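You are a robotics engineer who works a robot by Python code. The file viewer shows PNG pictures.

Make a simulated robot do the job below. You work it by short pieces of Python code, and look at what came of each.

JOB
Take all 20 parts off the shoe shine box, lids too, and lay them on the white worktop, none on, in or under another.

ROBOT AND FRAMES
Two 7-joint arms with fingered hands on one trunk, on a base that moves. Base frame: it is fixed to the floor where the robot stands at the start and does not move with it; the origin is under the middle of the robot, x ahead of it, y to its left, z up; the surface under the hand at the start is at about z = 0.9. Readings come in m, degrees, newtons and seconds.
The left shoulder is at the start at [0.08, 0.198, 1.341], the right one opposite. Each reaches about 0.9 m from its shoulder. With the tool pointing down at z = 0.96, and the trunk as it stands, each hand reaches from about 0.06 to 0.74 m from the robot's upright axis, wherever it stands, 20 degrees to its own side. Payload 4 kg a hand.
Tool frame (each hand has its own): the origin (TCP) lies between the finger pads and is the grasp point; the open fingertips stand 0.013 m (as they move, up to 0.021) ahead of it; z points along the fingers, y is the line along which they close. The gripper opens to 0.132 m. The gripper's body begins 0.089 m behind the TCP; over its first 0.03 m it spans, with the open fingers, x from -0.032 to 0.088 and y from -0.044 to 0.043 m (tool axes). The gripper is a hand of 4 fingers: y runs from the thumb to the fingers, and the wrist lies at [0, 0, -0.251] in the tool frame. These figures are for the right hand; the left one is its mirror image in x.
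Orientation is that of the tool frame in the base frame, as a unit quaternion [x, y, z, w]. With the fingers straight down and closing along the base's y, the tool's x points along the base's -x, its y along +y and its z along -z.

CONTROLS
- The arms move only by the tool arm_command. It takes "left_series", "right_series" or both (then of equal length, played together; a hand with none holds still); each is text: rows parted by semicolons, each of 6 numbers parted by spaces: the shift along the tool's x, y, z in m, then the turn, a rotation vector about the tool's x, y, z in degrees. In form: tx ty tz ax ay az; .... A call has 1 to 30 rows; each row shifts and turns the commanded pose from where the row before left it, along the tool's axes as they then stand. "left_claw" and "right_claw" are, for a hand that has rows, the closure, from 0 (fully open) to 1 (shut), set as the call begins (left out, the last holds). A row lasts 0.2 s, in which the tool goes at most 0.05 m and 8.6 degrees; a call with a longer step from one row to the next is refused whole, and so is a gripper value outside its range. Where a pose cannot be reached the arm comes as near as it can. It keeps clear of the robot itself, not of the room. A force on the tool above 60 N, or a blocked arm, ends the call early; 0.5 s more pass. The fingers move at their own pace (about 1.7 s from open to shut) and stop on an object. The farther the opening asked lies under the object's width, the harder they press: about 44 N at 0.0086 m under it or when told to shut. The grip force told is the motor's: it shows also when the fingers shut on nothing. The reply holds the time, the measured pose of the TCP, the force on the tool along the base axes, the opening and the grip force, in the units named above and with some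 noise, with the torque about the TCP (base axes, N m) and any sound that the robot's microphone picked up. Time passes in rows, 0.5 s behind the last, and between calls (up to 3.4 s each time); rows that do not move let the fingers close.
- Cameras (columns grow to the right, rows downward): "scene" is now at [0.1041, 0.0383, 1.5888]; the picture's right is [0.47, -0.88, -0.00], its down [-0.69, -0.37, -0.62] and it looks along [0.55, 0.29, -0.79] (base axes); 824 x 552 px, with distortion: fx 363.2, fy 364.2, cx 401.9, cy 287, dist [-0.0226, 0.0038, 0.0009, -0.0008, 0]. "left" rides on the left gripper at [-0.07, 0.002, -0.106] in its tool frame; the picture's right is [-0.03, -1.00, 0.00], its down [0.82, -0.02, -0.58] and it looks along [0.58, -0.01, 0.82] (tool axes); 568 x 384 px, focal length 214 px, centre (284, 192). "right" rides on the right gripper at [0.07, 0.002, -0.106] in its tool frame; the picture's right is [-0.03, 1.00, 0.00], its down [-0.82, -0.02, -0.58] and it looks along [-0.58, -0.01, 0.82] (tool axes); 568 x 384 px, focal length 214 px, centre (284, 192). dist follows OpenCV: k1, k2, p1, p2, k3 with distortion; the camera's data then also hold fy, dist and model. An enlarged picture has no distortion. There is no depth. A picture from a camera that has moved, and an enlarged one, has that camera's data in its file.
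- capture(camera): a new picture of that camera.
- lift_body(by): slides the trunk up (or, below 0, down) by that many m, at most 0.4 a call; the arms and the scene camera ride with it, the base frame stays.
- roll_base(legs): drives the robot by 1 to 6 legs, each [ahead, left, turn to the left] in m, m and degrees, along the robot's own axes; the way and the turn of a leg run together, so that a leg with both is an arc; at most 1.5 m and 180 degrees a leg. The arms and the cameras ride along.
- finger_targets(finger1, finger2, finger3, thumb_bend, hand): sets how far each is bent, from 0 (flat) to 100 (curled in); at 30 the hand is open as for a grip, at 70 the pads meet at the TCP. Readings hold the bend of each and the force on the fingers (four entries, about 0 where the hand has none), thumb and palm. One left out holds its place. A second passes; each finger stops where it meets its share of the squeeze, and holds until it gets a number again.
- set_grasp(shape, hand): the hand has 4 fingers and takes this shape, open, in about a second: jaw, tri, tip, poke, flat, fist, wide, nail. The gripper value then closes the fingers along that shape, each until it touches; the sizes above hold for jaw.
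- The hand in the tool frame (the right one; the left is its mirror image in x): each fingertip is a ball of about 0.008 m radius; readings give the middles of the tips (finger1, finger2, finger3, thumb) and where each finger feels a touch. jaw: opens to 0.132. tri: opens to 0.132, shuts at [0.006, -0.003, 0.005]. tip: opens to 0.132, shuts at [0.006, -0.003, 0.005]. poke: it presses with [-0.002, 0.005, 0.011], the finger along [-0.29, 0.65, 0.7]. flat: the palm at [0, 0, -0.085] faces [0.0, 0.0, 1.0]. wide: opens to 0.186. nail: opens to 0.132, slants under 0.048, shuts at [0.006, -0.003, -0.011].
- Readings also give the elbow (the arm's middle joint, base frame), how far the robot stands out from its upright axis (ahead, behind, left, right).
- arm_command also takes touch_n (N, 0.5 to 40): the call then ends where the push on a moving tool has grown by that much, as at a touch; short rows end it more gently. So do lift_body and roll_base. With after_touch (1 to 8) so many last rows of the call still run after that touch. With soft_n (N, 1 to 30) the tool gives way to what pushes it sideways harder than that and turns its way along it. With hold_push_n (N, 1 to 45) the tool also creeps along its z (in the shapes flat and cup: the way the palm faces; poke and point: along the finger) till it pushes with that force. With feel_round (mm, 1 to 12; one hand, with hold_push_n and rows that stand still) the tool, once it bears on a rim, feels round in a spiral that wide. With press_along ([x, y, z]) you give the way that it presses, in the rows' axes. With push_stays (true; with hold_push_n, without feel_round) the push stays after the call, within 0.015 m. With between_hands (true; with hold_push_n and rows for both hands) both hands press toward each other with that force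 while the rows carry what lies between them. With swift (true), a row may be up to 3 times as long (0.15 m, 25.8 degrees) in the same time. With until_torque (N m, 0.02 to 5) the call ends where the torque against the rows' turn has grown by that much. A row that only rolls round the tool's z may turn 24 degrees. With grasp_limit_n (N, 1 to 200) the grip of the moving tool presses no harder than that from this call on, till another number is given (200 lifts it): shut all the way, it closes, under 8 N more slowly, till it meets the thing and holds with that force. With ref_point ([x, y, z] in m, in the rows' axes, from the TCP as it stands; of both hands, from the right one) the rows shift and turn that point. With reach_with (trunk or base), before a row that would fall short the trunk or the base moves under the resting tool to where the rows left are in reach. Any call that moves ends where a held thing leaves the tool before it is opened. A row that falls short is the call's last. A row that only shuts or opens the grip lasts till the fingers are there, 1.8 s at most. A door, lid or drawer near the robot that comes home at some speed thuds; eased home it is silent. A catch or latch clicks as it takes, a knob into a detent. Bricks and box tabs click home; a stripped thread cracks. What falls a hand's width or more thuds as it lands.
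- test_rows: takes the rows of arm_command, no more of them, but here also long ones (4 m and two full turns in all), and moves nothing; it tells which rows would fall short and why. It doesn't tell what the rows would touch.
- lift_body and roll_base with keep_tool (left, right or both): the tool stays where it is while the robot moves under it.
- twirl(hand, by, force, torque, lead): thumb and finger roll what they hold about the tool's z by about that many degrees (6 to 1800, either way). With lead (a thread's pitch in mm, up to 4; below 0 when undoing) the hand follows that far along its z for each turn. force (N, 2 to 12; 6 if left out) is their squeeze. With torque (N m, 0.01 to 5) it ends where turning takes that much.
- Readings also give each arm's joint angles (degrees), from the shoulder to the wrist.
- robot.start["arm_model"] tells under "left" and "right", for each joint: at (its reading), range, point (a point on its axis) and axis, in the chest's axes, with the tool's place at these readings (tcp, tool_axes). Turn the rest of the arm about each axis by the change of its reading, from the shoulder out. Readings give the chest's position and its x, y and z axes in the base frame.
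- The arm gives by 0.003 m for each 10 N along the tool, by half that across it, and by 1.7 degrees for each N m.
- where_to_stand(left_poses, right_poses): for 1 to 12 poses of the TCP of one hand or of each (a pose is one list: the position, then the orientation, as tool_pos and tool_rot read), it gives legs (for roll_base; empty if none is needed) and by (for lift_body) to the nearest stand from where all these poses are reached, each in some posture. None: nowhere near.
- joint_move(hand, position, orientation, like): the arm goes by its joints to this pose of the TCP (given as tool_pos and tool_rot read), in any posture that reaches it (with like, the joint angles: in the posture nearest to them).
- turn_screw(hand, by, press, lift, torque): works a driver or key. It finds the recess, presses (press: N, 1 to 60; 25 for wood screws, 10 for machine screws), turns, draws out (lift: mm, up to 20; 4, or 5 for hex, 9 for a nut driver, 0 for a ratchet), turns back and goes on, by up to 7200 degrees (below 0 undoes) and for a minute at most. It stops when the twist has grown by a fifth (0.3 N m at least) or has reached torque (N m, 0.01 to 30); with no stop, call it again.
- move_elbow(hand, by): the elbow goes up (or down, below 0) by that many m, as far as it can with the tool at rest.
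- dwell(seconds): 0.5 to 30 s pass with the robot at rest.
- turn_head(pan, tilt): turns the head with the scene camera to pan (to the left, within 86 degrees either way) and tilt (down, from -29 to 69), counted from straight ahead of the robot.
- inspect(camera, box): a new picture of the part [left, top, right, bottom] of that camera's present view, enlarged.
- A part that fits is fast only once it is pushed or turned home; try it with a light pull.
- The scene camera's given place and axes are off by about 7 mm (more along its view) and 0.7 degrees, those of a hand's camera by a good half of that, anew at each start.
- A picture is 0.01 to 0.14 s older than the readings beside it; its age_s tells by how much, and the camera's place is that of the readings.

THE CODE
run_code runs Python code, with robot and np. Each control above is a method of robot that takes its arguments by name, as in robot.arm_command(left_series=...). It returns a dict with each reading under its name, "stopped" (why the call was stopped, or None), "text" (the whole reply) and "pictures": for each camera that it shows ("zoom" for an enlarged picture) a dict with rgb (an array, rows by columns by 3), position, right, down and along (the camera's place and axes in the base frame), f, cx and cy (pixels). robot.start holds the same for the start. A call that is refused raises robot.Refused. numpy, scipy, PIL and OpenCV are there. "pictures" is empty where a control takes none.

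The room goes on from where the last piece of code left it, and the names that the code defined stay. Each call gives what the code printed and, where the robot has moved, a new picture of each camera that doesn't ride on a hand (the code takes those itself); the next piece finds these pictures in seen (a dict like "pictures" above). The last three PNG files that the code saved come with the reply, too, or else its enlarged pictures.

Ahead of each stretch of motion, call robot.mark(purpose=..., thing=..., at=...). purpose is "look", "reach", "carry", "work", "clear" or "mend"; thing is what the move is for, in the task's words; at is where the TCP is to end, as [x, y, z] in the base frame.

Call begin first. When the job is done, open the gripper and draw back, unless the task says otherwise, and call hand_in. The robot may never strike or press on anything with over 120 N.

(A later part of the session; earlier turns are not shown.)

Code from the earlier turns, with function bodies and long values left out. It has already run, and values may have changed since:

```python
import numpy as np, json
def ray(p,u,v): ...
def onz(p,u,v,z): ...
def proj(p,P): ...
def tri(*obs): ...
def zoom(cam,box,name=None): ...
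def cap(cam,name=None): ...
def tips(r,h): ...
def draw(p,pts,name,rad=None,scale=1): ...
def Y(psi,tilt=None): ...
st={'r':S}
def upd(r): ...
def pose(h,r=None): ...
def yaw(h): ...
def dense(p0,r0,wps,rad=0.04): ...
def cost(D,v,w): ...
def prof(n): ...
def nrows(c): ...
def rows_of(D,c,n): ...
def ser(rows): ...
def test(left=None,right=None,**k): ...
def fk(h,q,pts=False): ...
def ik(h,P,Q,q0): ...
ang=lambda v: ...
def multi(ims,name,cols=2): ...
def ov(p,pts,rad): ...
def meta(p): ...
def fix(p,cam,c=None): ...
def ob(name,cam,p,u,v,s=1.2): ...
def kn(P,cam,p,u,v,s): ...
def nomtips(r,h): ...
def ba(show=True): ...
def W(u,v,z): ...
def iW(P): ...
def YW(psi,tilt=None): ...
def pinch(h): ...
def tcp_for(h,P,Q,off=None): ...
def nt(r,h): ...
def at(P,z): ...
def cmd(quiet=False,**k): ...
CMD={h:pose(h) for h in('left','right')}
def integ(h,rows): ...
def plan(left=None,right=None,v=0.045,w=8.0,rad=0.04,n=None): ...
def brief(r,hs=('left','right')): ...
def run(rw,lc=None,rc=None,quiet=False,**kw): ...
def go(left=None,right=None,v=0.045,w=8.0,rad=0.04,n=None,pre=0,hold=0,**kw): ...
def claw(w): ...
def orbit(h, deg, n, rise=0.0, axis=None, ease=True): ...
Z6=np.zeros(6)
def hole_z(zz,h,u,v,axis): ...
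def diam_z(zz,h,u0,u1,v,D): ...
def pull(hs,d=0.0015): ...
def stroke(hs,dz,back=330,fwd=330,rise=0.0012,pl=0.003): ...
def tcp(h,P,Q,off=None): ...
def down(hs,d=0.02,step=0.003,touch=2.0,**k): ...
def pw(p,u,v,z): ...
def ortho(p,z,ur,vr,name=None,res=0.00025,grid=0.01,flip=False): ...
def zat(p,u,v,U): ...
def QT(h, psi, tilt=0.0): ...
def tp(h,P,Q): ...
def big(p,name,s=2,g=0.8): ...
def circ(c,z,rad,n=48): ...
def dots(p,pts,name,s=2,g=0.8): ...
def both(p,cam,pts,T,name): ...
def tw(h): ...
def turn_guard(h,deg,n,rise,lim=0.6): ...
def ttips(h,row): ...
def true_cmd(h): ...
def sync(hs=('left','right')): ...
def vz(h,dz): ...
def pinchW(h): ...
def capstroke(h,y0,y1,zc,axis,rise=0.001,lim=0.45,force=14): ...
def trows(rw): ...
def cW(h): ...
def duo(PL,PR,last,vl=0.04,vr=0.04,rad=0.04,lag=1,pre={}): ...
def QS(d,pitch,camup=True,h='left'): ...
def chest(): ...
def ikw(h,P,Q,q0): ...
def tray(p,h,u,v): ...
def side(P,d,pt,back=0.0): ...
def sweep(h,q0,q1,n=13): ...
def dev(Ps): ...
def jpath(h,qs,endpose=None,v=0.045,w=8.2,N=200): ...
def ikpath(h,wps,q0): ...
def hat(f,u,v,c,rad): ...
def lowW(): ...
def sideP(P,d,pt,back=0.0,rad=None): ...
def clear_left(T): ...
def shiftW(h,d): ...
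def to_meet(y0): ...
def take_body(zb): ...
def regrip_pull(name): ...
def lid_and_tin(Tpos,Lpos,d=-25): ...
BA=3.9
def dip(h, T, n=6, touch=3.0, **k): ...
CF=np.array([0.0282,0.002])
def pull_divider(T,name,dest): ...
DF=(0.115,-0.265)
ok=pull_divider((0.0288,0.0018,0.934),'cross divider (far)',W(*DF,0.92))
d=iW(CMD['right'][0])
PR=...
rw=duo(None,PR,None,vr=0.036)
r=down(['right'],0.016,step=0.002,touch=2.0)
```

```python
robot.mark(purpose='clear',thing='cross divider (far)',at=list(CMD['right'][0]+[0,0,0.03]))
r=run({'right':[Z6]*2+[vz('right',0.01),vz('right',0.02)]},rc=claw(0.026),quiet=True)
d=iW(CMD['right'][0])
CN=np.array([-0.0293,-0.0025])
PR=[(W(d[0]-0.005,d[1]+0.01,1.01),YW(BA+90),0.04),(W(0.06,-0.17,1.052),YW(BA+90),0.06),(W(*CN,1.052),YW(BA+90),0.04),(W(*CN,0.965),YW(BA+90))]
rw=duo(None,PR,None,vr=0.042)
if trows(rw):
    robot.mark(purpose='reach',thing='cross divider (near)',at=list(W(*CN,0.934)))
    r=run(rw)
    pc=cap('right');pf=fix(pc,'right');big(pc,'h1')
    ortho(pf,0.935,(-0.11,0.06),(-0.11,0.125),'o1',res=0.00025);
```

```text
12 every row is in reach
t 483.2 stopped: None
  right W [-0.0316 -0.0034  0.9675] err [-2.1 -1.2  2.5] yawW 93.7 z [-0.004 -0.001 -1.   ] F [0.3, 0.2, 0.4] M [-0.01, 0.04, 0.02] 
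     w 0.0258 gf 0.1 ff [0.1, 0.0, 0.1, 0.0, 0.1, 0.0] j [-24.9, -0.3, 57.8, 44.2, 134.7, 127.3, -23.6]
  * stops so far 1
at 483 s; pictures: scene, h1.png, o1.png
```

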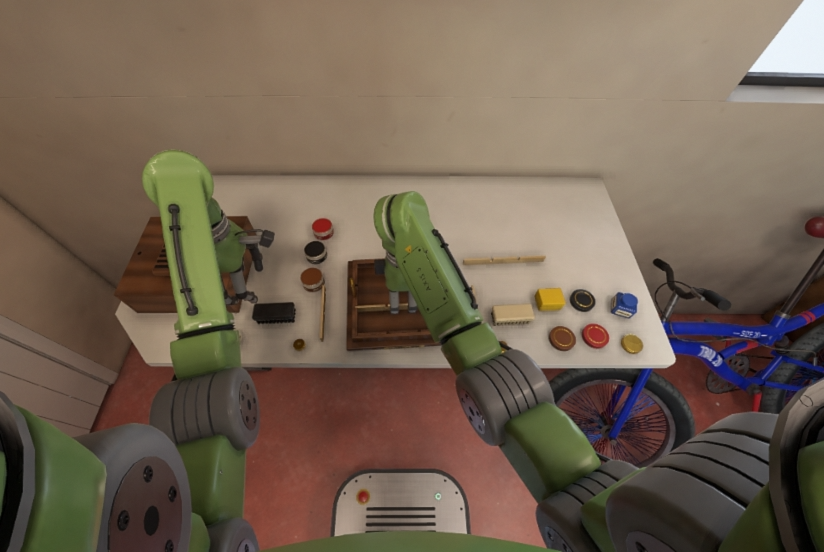

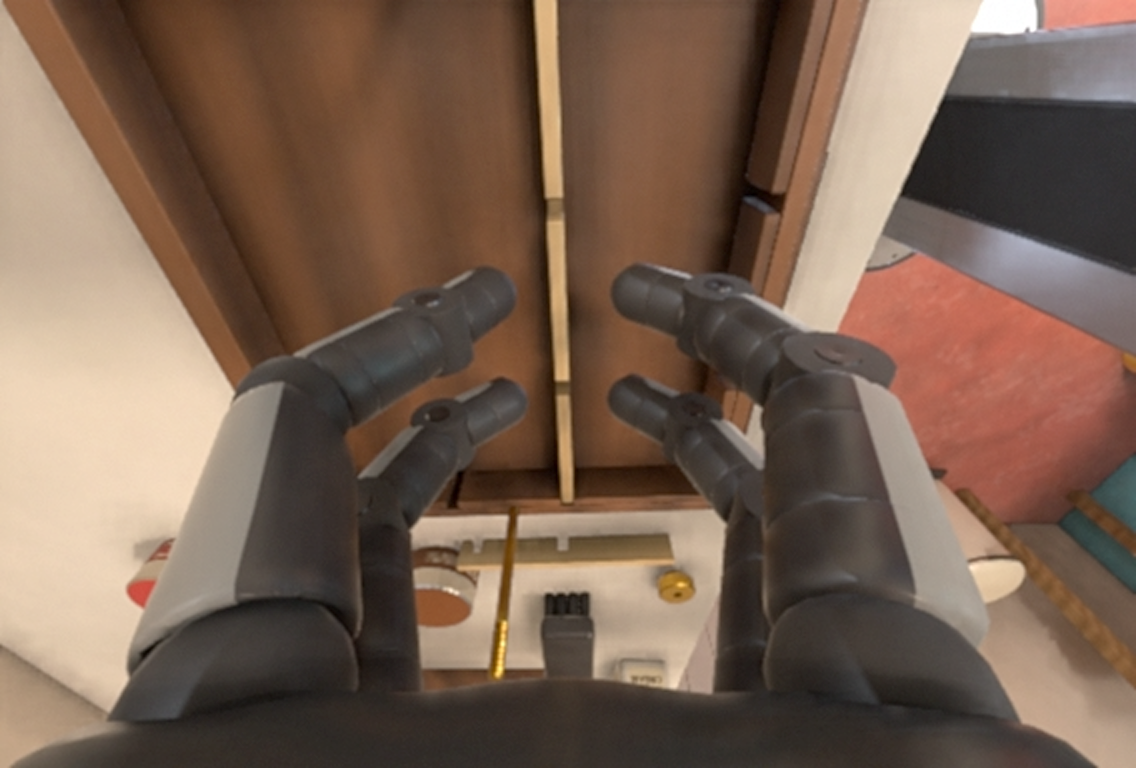

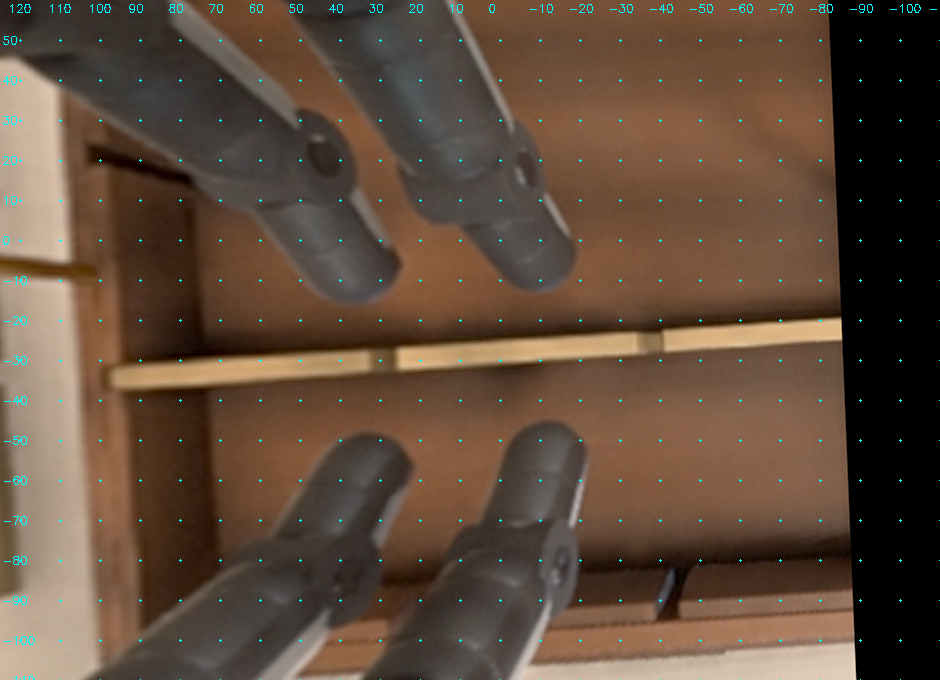

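```python
DN=(0.061,-0.285)
ok=pull_divider((-0.0288,-0.003,0.934),'cross divider (near)',W(*DN,0.92))
big(cap('right'),'h1')
d=iW(CMD['right'][0])
PR=[(W(d[0],d[1],1.055),YW(BA+90),0.03),(W(0.035,-0.2,1.052),YW(BA+90),0.05),(W(*DN,1.0),YW(BA+90),0.04),(W(*DN,0.932),YW(BA+90))]
rw=duo(None,PR,None,vr=0.036)
P,Q=dense(*CMD['right'],PR);print(np.array([iW(p) for p in P[::len(P)//14]]))
if ok and trows(rw):
    r=run(rw)
    big(cap('right'),'h2')
```

```text
t 485.0 stopped: None
  right W [-0.0275 -0.0024  0.9311] err [-0.9 -0.4 -0.4] yawW 93.7 z [-0.001 -0.001 -1.   ] F [0.7, 0.2, -0.1] M [0.0, -0.01, -0.01] 
     w 0.0258 gf 0.0 ff [0.0, 0.1, 0.0, 0.0, 0.0, 0.1] j [-24.6, 2.1, 51.1, 44.1, 139.0, 120.1, -19.6]
  * stops so far 1
t 486.5 stopped: None
  right W [-0.0276 -0.0025  0.9311] err [-1.  -0.5 -0.4] yawW 93.7 z [-0.001 -0.001 -1.   ] F [0.1, 0.2, -0.3] M [0.0, 0.01, 0.05] 
     w 0.0006 gf 8.4 ff [4.4, 6.2, 5.0, 0.1, 5.6, 0.1] j [-24.6, 2.0, 51.1, 44.2, 139.0, 120.2, -19.6]
  * left_mean force [-0.19, -0.14, -0.06]
  * right_mean force [-0.16, -0.07, 0.0]
  * right_touch [[0.0177, 0.0029, 0.005], [-0.0181, 0.0036, 0.0052], [-0.0186, -0.0011, 0.0052], [0.0186, -0.0015, 0.0046]]
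  * stops so far 1
[array([-0.0293, -0.0204,  0.9261]), array([-0.0323,  0.0153,  0.9259]), array([-0.0277,  0.0161,  0.9259]), array([-0.0249, -0.021 ,  0.9265])]
t 488.4 stopped: None
  right W [-0.0276 -0.0018  0.9637] err [-0.9 -0.3  0.5] yawW 93.7 z [-0.001 -0.001 -1.   ] F [-0.3, -0.7, -0.3] M [0.03, 0.0, -0.01] 
     w 0.0002 gf 7.8 ff [7.0, 7.8, 7.4, 0.0, 7.5, 0.1] j [-24.6, 0.9, 56.1, 44.2, 135.3, 126.3, -23.2]
  * right_touch [[0.0192, 0.0042, 0.0051], [-0.0181, 0.0035, 0.0046], [-0.0184, -0.0017, 0.0047], [0.0189, -0.0005, 0.0047]]
  * stops so far 1
[[-0.0267 -0.0017  0.9632]
 [-0.0267 -0.0017  0.9894]
 [-0.0267 -0.0017  1.0155]
 [-0.026  -0.0039  1.0393]
 [-0.018  -0.0295  1.0546]
 [-0.0005 -0.086   1.0537]
 [ 0.0171 -0.1425  1.0529]
 [ 0.0342 -0.1975  1.0461]
 [ 0.0422 -0.2235  1.0363]
 [ 0.0497 -0.248   1.0226]
 [ 0.0565 -0.2702  1.0065]
 [ 0.0599 -0.2813  0.9886]
 [ 0.0609 -0.2848  0.9713]
 [ 0.061  -0.285   0.9521]
 [ 0.061  -0.285   0.9327]]
14 every row is in reach
t 492.3 stopped: None
  right W [ 0.0595 -0.2834  0.93  ] err [-1.8  1.3 -2. ] yawW 93.7 z [-0.003  0.    -1.   ] F [-1.0, 0.7, -0.5] M [0.0, -0.01, -0.03] 
     w 0.0005 gf 8.3 ff [7.2, 7.8, 7.8, 0.0, 7.2, 0.1] j [9.5, 16.6, 44.0, 31.2, 143.4, 112.0, -49.3]
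  * right_touch [[0.0194, 0.004, 0.0043], [-0.0177, 0.0027, 0.005], [-0.0189, -0.0015, 0.0051], [0.0194, -0.0002, 0.0057]]
  * stops so far 1
at 492 s; pictures: scene, h1.png, h2.png
```

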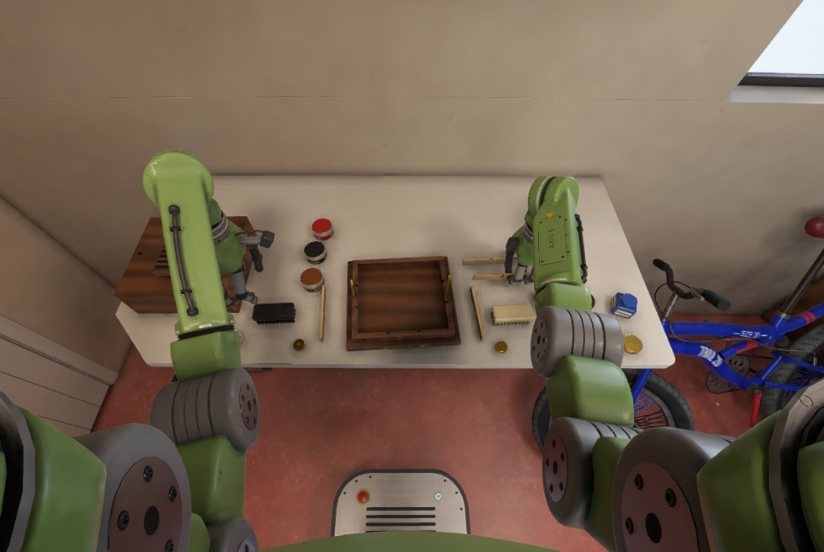

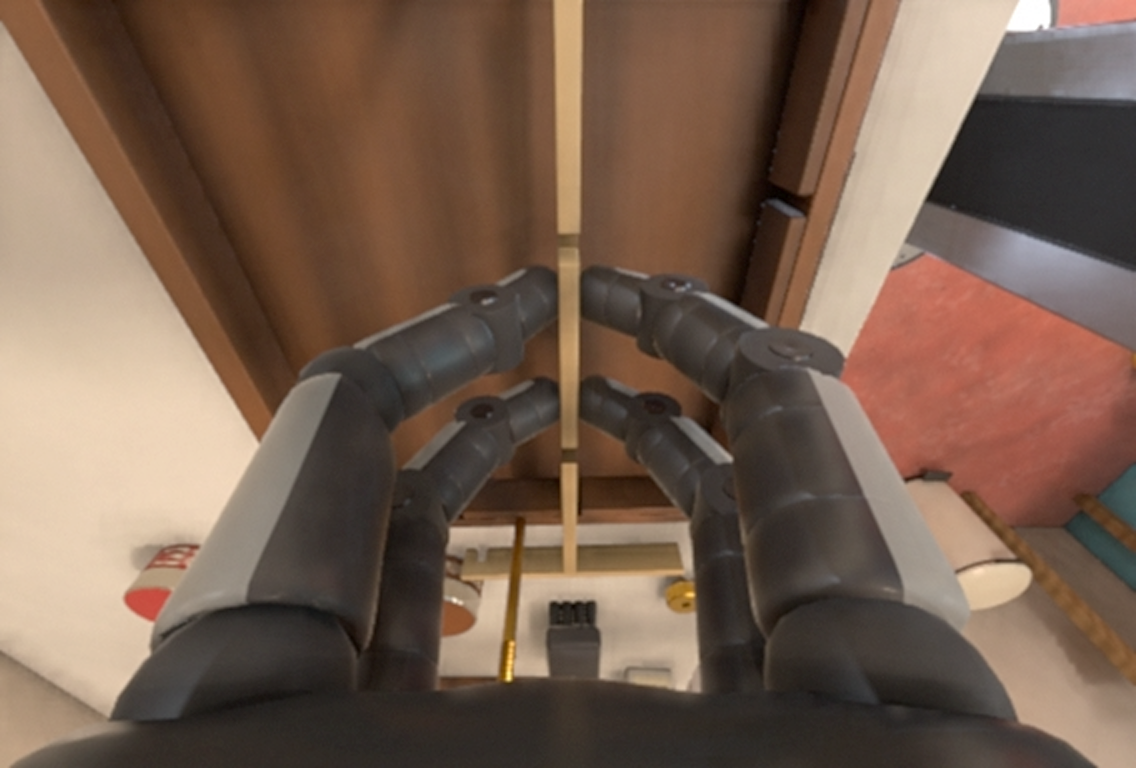

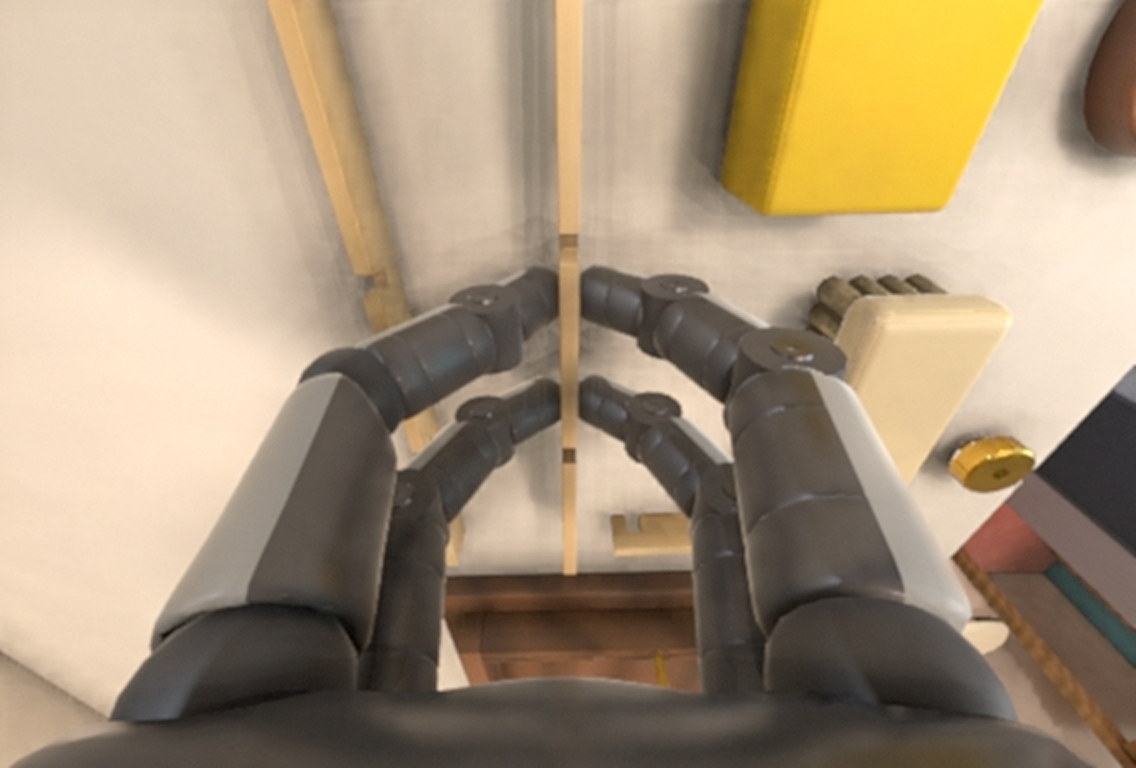

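```python
r=down(['right'],0.02,step=0.002,touch=2.0)
assert r['stopped'] and iW(pose('right')[0])[2]<0.92
robot.mark(purpose='clear',thing='cross divider (near)',at=list(W(-0.065,-0.30,1.075)))
r=run({'right':[Z6]*2+[vz('right',0.008),vz('right',0.016),vz('right',0.022)]},rc=claw(0.018),quiet=True)
d=iW(CMD['right'][0])
PR=[(W(d[0]-0.005,d[1],1.04),YW(BA+90),0.05),(W(-0.065,-0.30,1.075),YW(BA+90))]
rw=duo(None,PR,None,vr=0.04);rw['left']=[Z6]
if trows(rw):
    r=run(rw,lc=0.0,rc=0.0)
z1=zoom('scene',[110,190,350,380],'z1');z2=zoom('scene',[440,215,680,385],'z2');z3=zoom('scene',[300,235,500,369],'z3')
```

```text
t 494.8 stopped: stopped in row 10 (right hand): the force on the tool changed by as much as was asked; the commanded pose now lies on the row's line, as far along as the tool got
  right W [ 0.0618 -0.2863  0.9161] err [ 1.  -1.2  4.1] yawW 93.7 z [-0.003  0.    -1.   ] F [-0.3, -0.8, 0.3] M [-0.01, 0.03, 0.01] 
     w 0.0006 gf 7.3 ff [7.0, 8.3, 8.1, 0.1, 7.3, 0.0] j [9.7, 18.2, 40.9, 30.7, 144.9, 109.1, -48.1]
  * right_touch [[0.0182, 0.004, 0.0037], [-0.0179, 0.0033, 0.0049], [-0.0187, -0.0024, 0.005], [0.0188, -0.0012, 0.0044]]
  * stops so far 1
  * stopped in row 10 (right hand) the force on the tool changed by as much as was asked; the commanded pose now lies on the row's line, as far along as the tool got
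7 every row is in reach
t 499.5 stopped: None
  right W [-0.0633 -0.3011  1.0752] err [ 1.9 -0.8  0.2] yawW 93.7 z [-0.003  0.    -1.   ] F [0.3, -0.6, -0.7] M [0.01, 0.03, 0.0] 
     w 0.132 gf 0.0 ff [0.0, 0.0, 0.0, 0.1, 0.0, 0.0] j [14.7, -22.5, 92.6, 42.8, 119.5, 148.4, -78.4]
  left W [-0.0604  0.2986  1.0742] err [-0.2 -1.4 -0.8] yawW -86.1 z [-0.001  0.001 -1.   ] F [0.3, 0.1, 0.0] M [-0.01, 0.01, -0.01] 
     w 0.1321 gf 0.0 ff [0.1, 0.1, 0.1, 0.0, 0.0, 0.1] j [14.4, -16.1, 81.3, 51.7, 69.7, -159.0, 58.6]
  * stops so far 1
at 500 s; pictures: scene, z1.png, z2.png, z3.png
```

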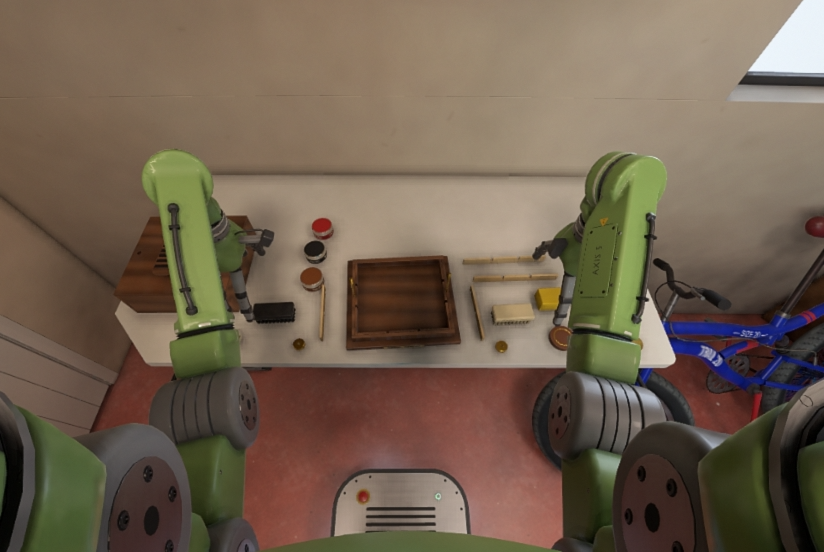

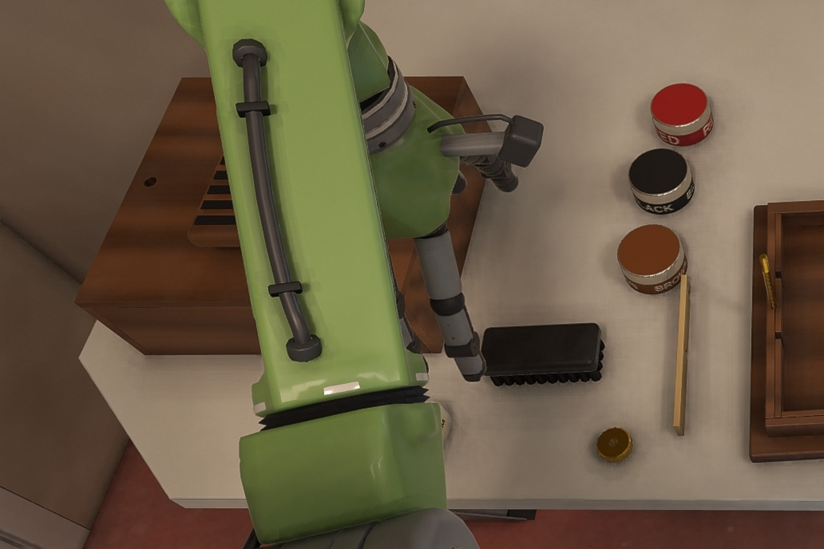

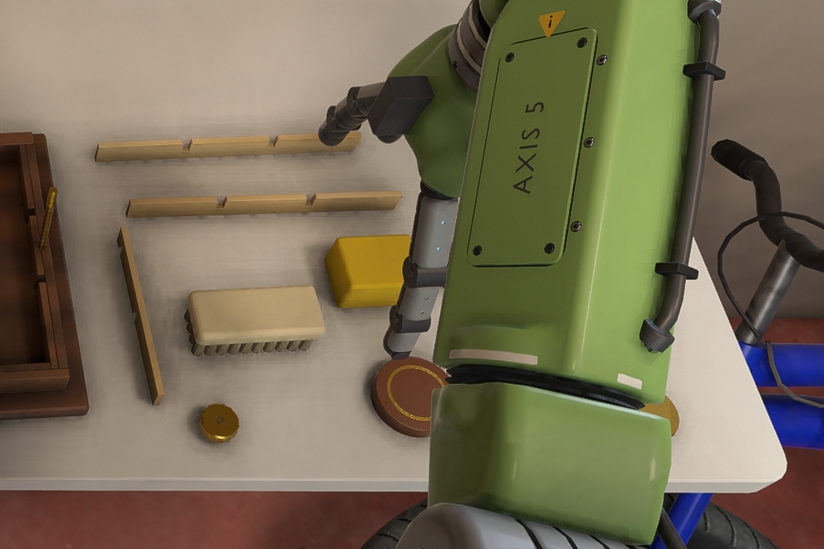

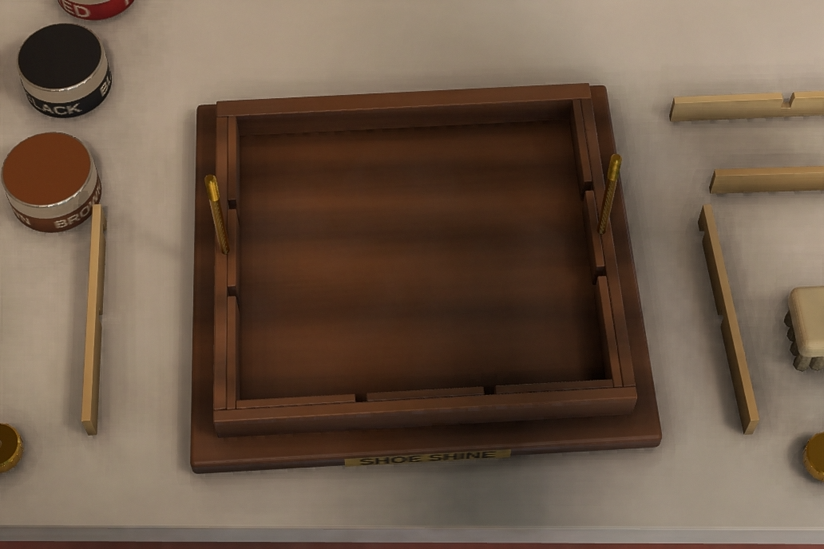

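```python
a=cap('left');b=cap('right');big(a,'h1');big(b,'h2')
f=fix(zoom('scene',[285,250,365,304]),'scene')
multi([ortho(f,0.898,(0.0,0.09),(0.16,0.26),None,res=0.0002),ortho(f,0.919,(0.0,0.09),(0.16,0.26),None,res=0.0002),ortho(fix(a,'left'),0.9,(0.0,0.09),(0.16,0.26),None,res=0.0002)],'o1',cols=3)
```

```text
at 500 s; pictures: h1.png, h2.png, o1.png
```

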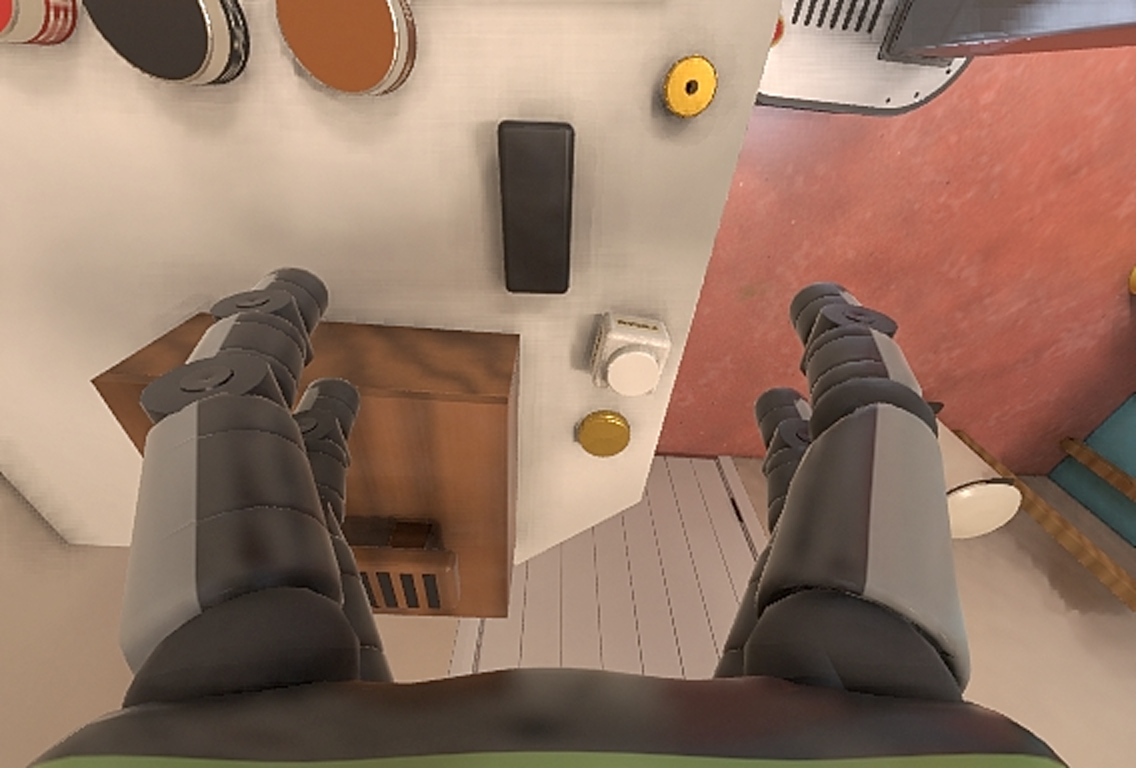

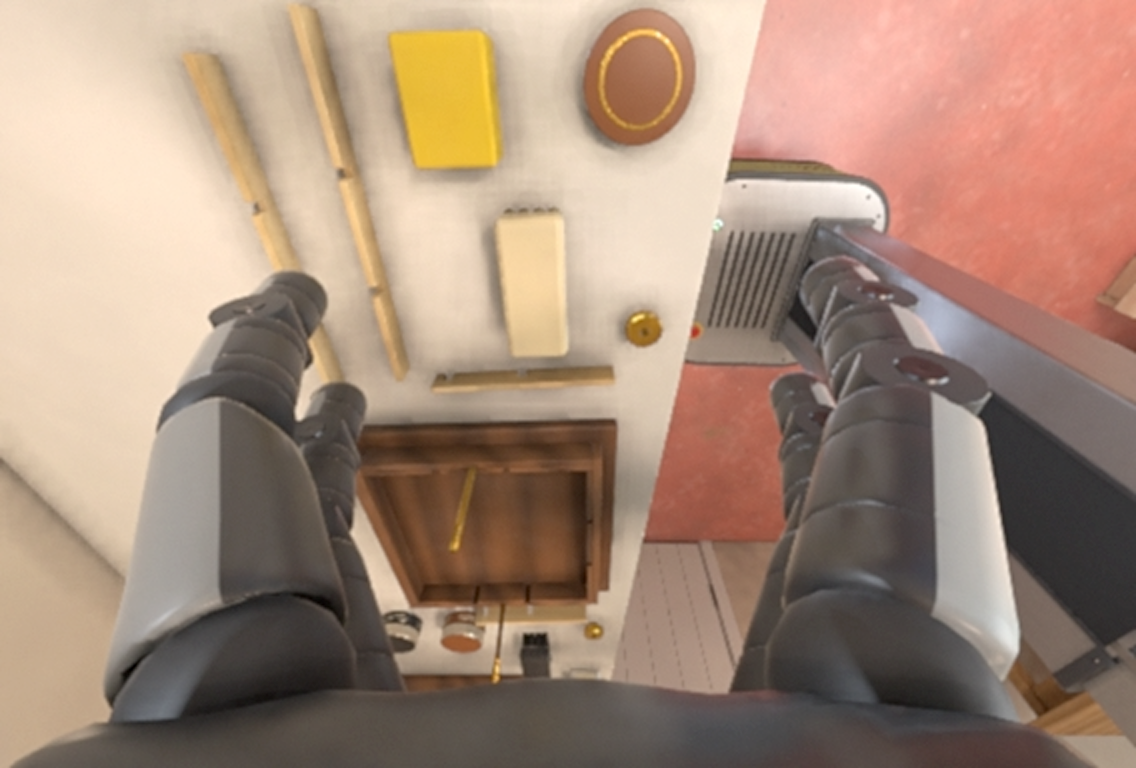

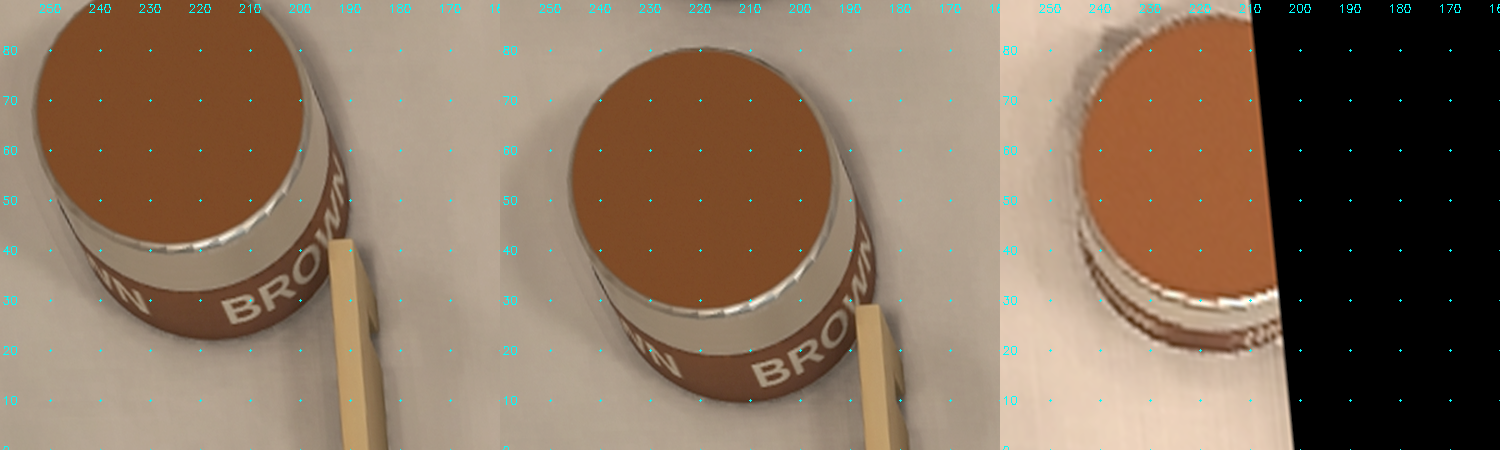

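Request:
hand_in()

```text
Handed in.
```

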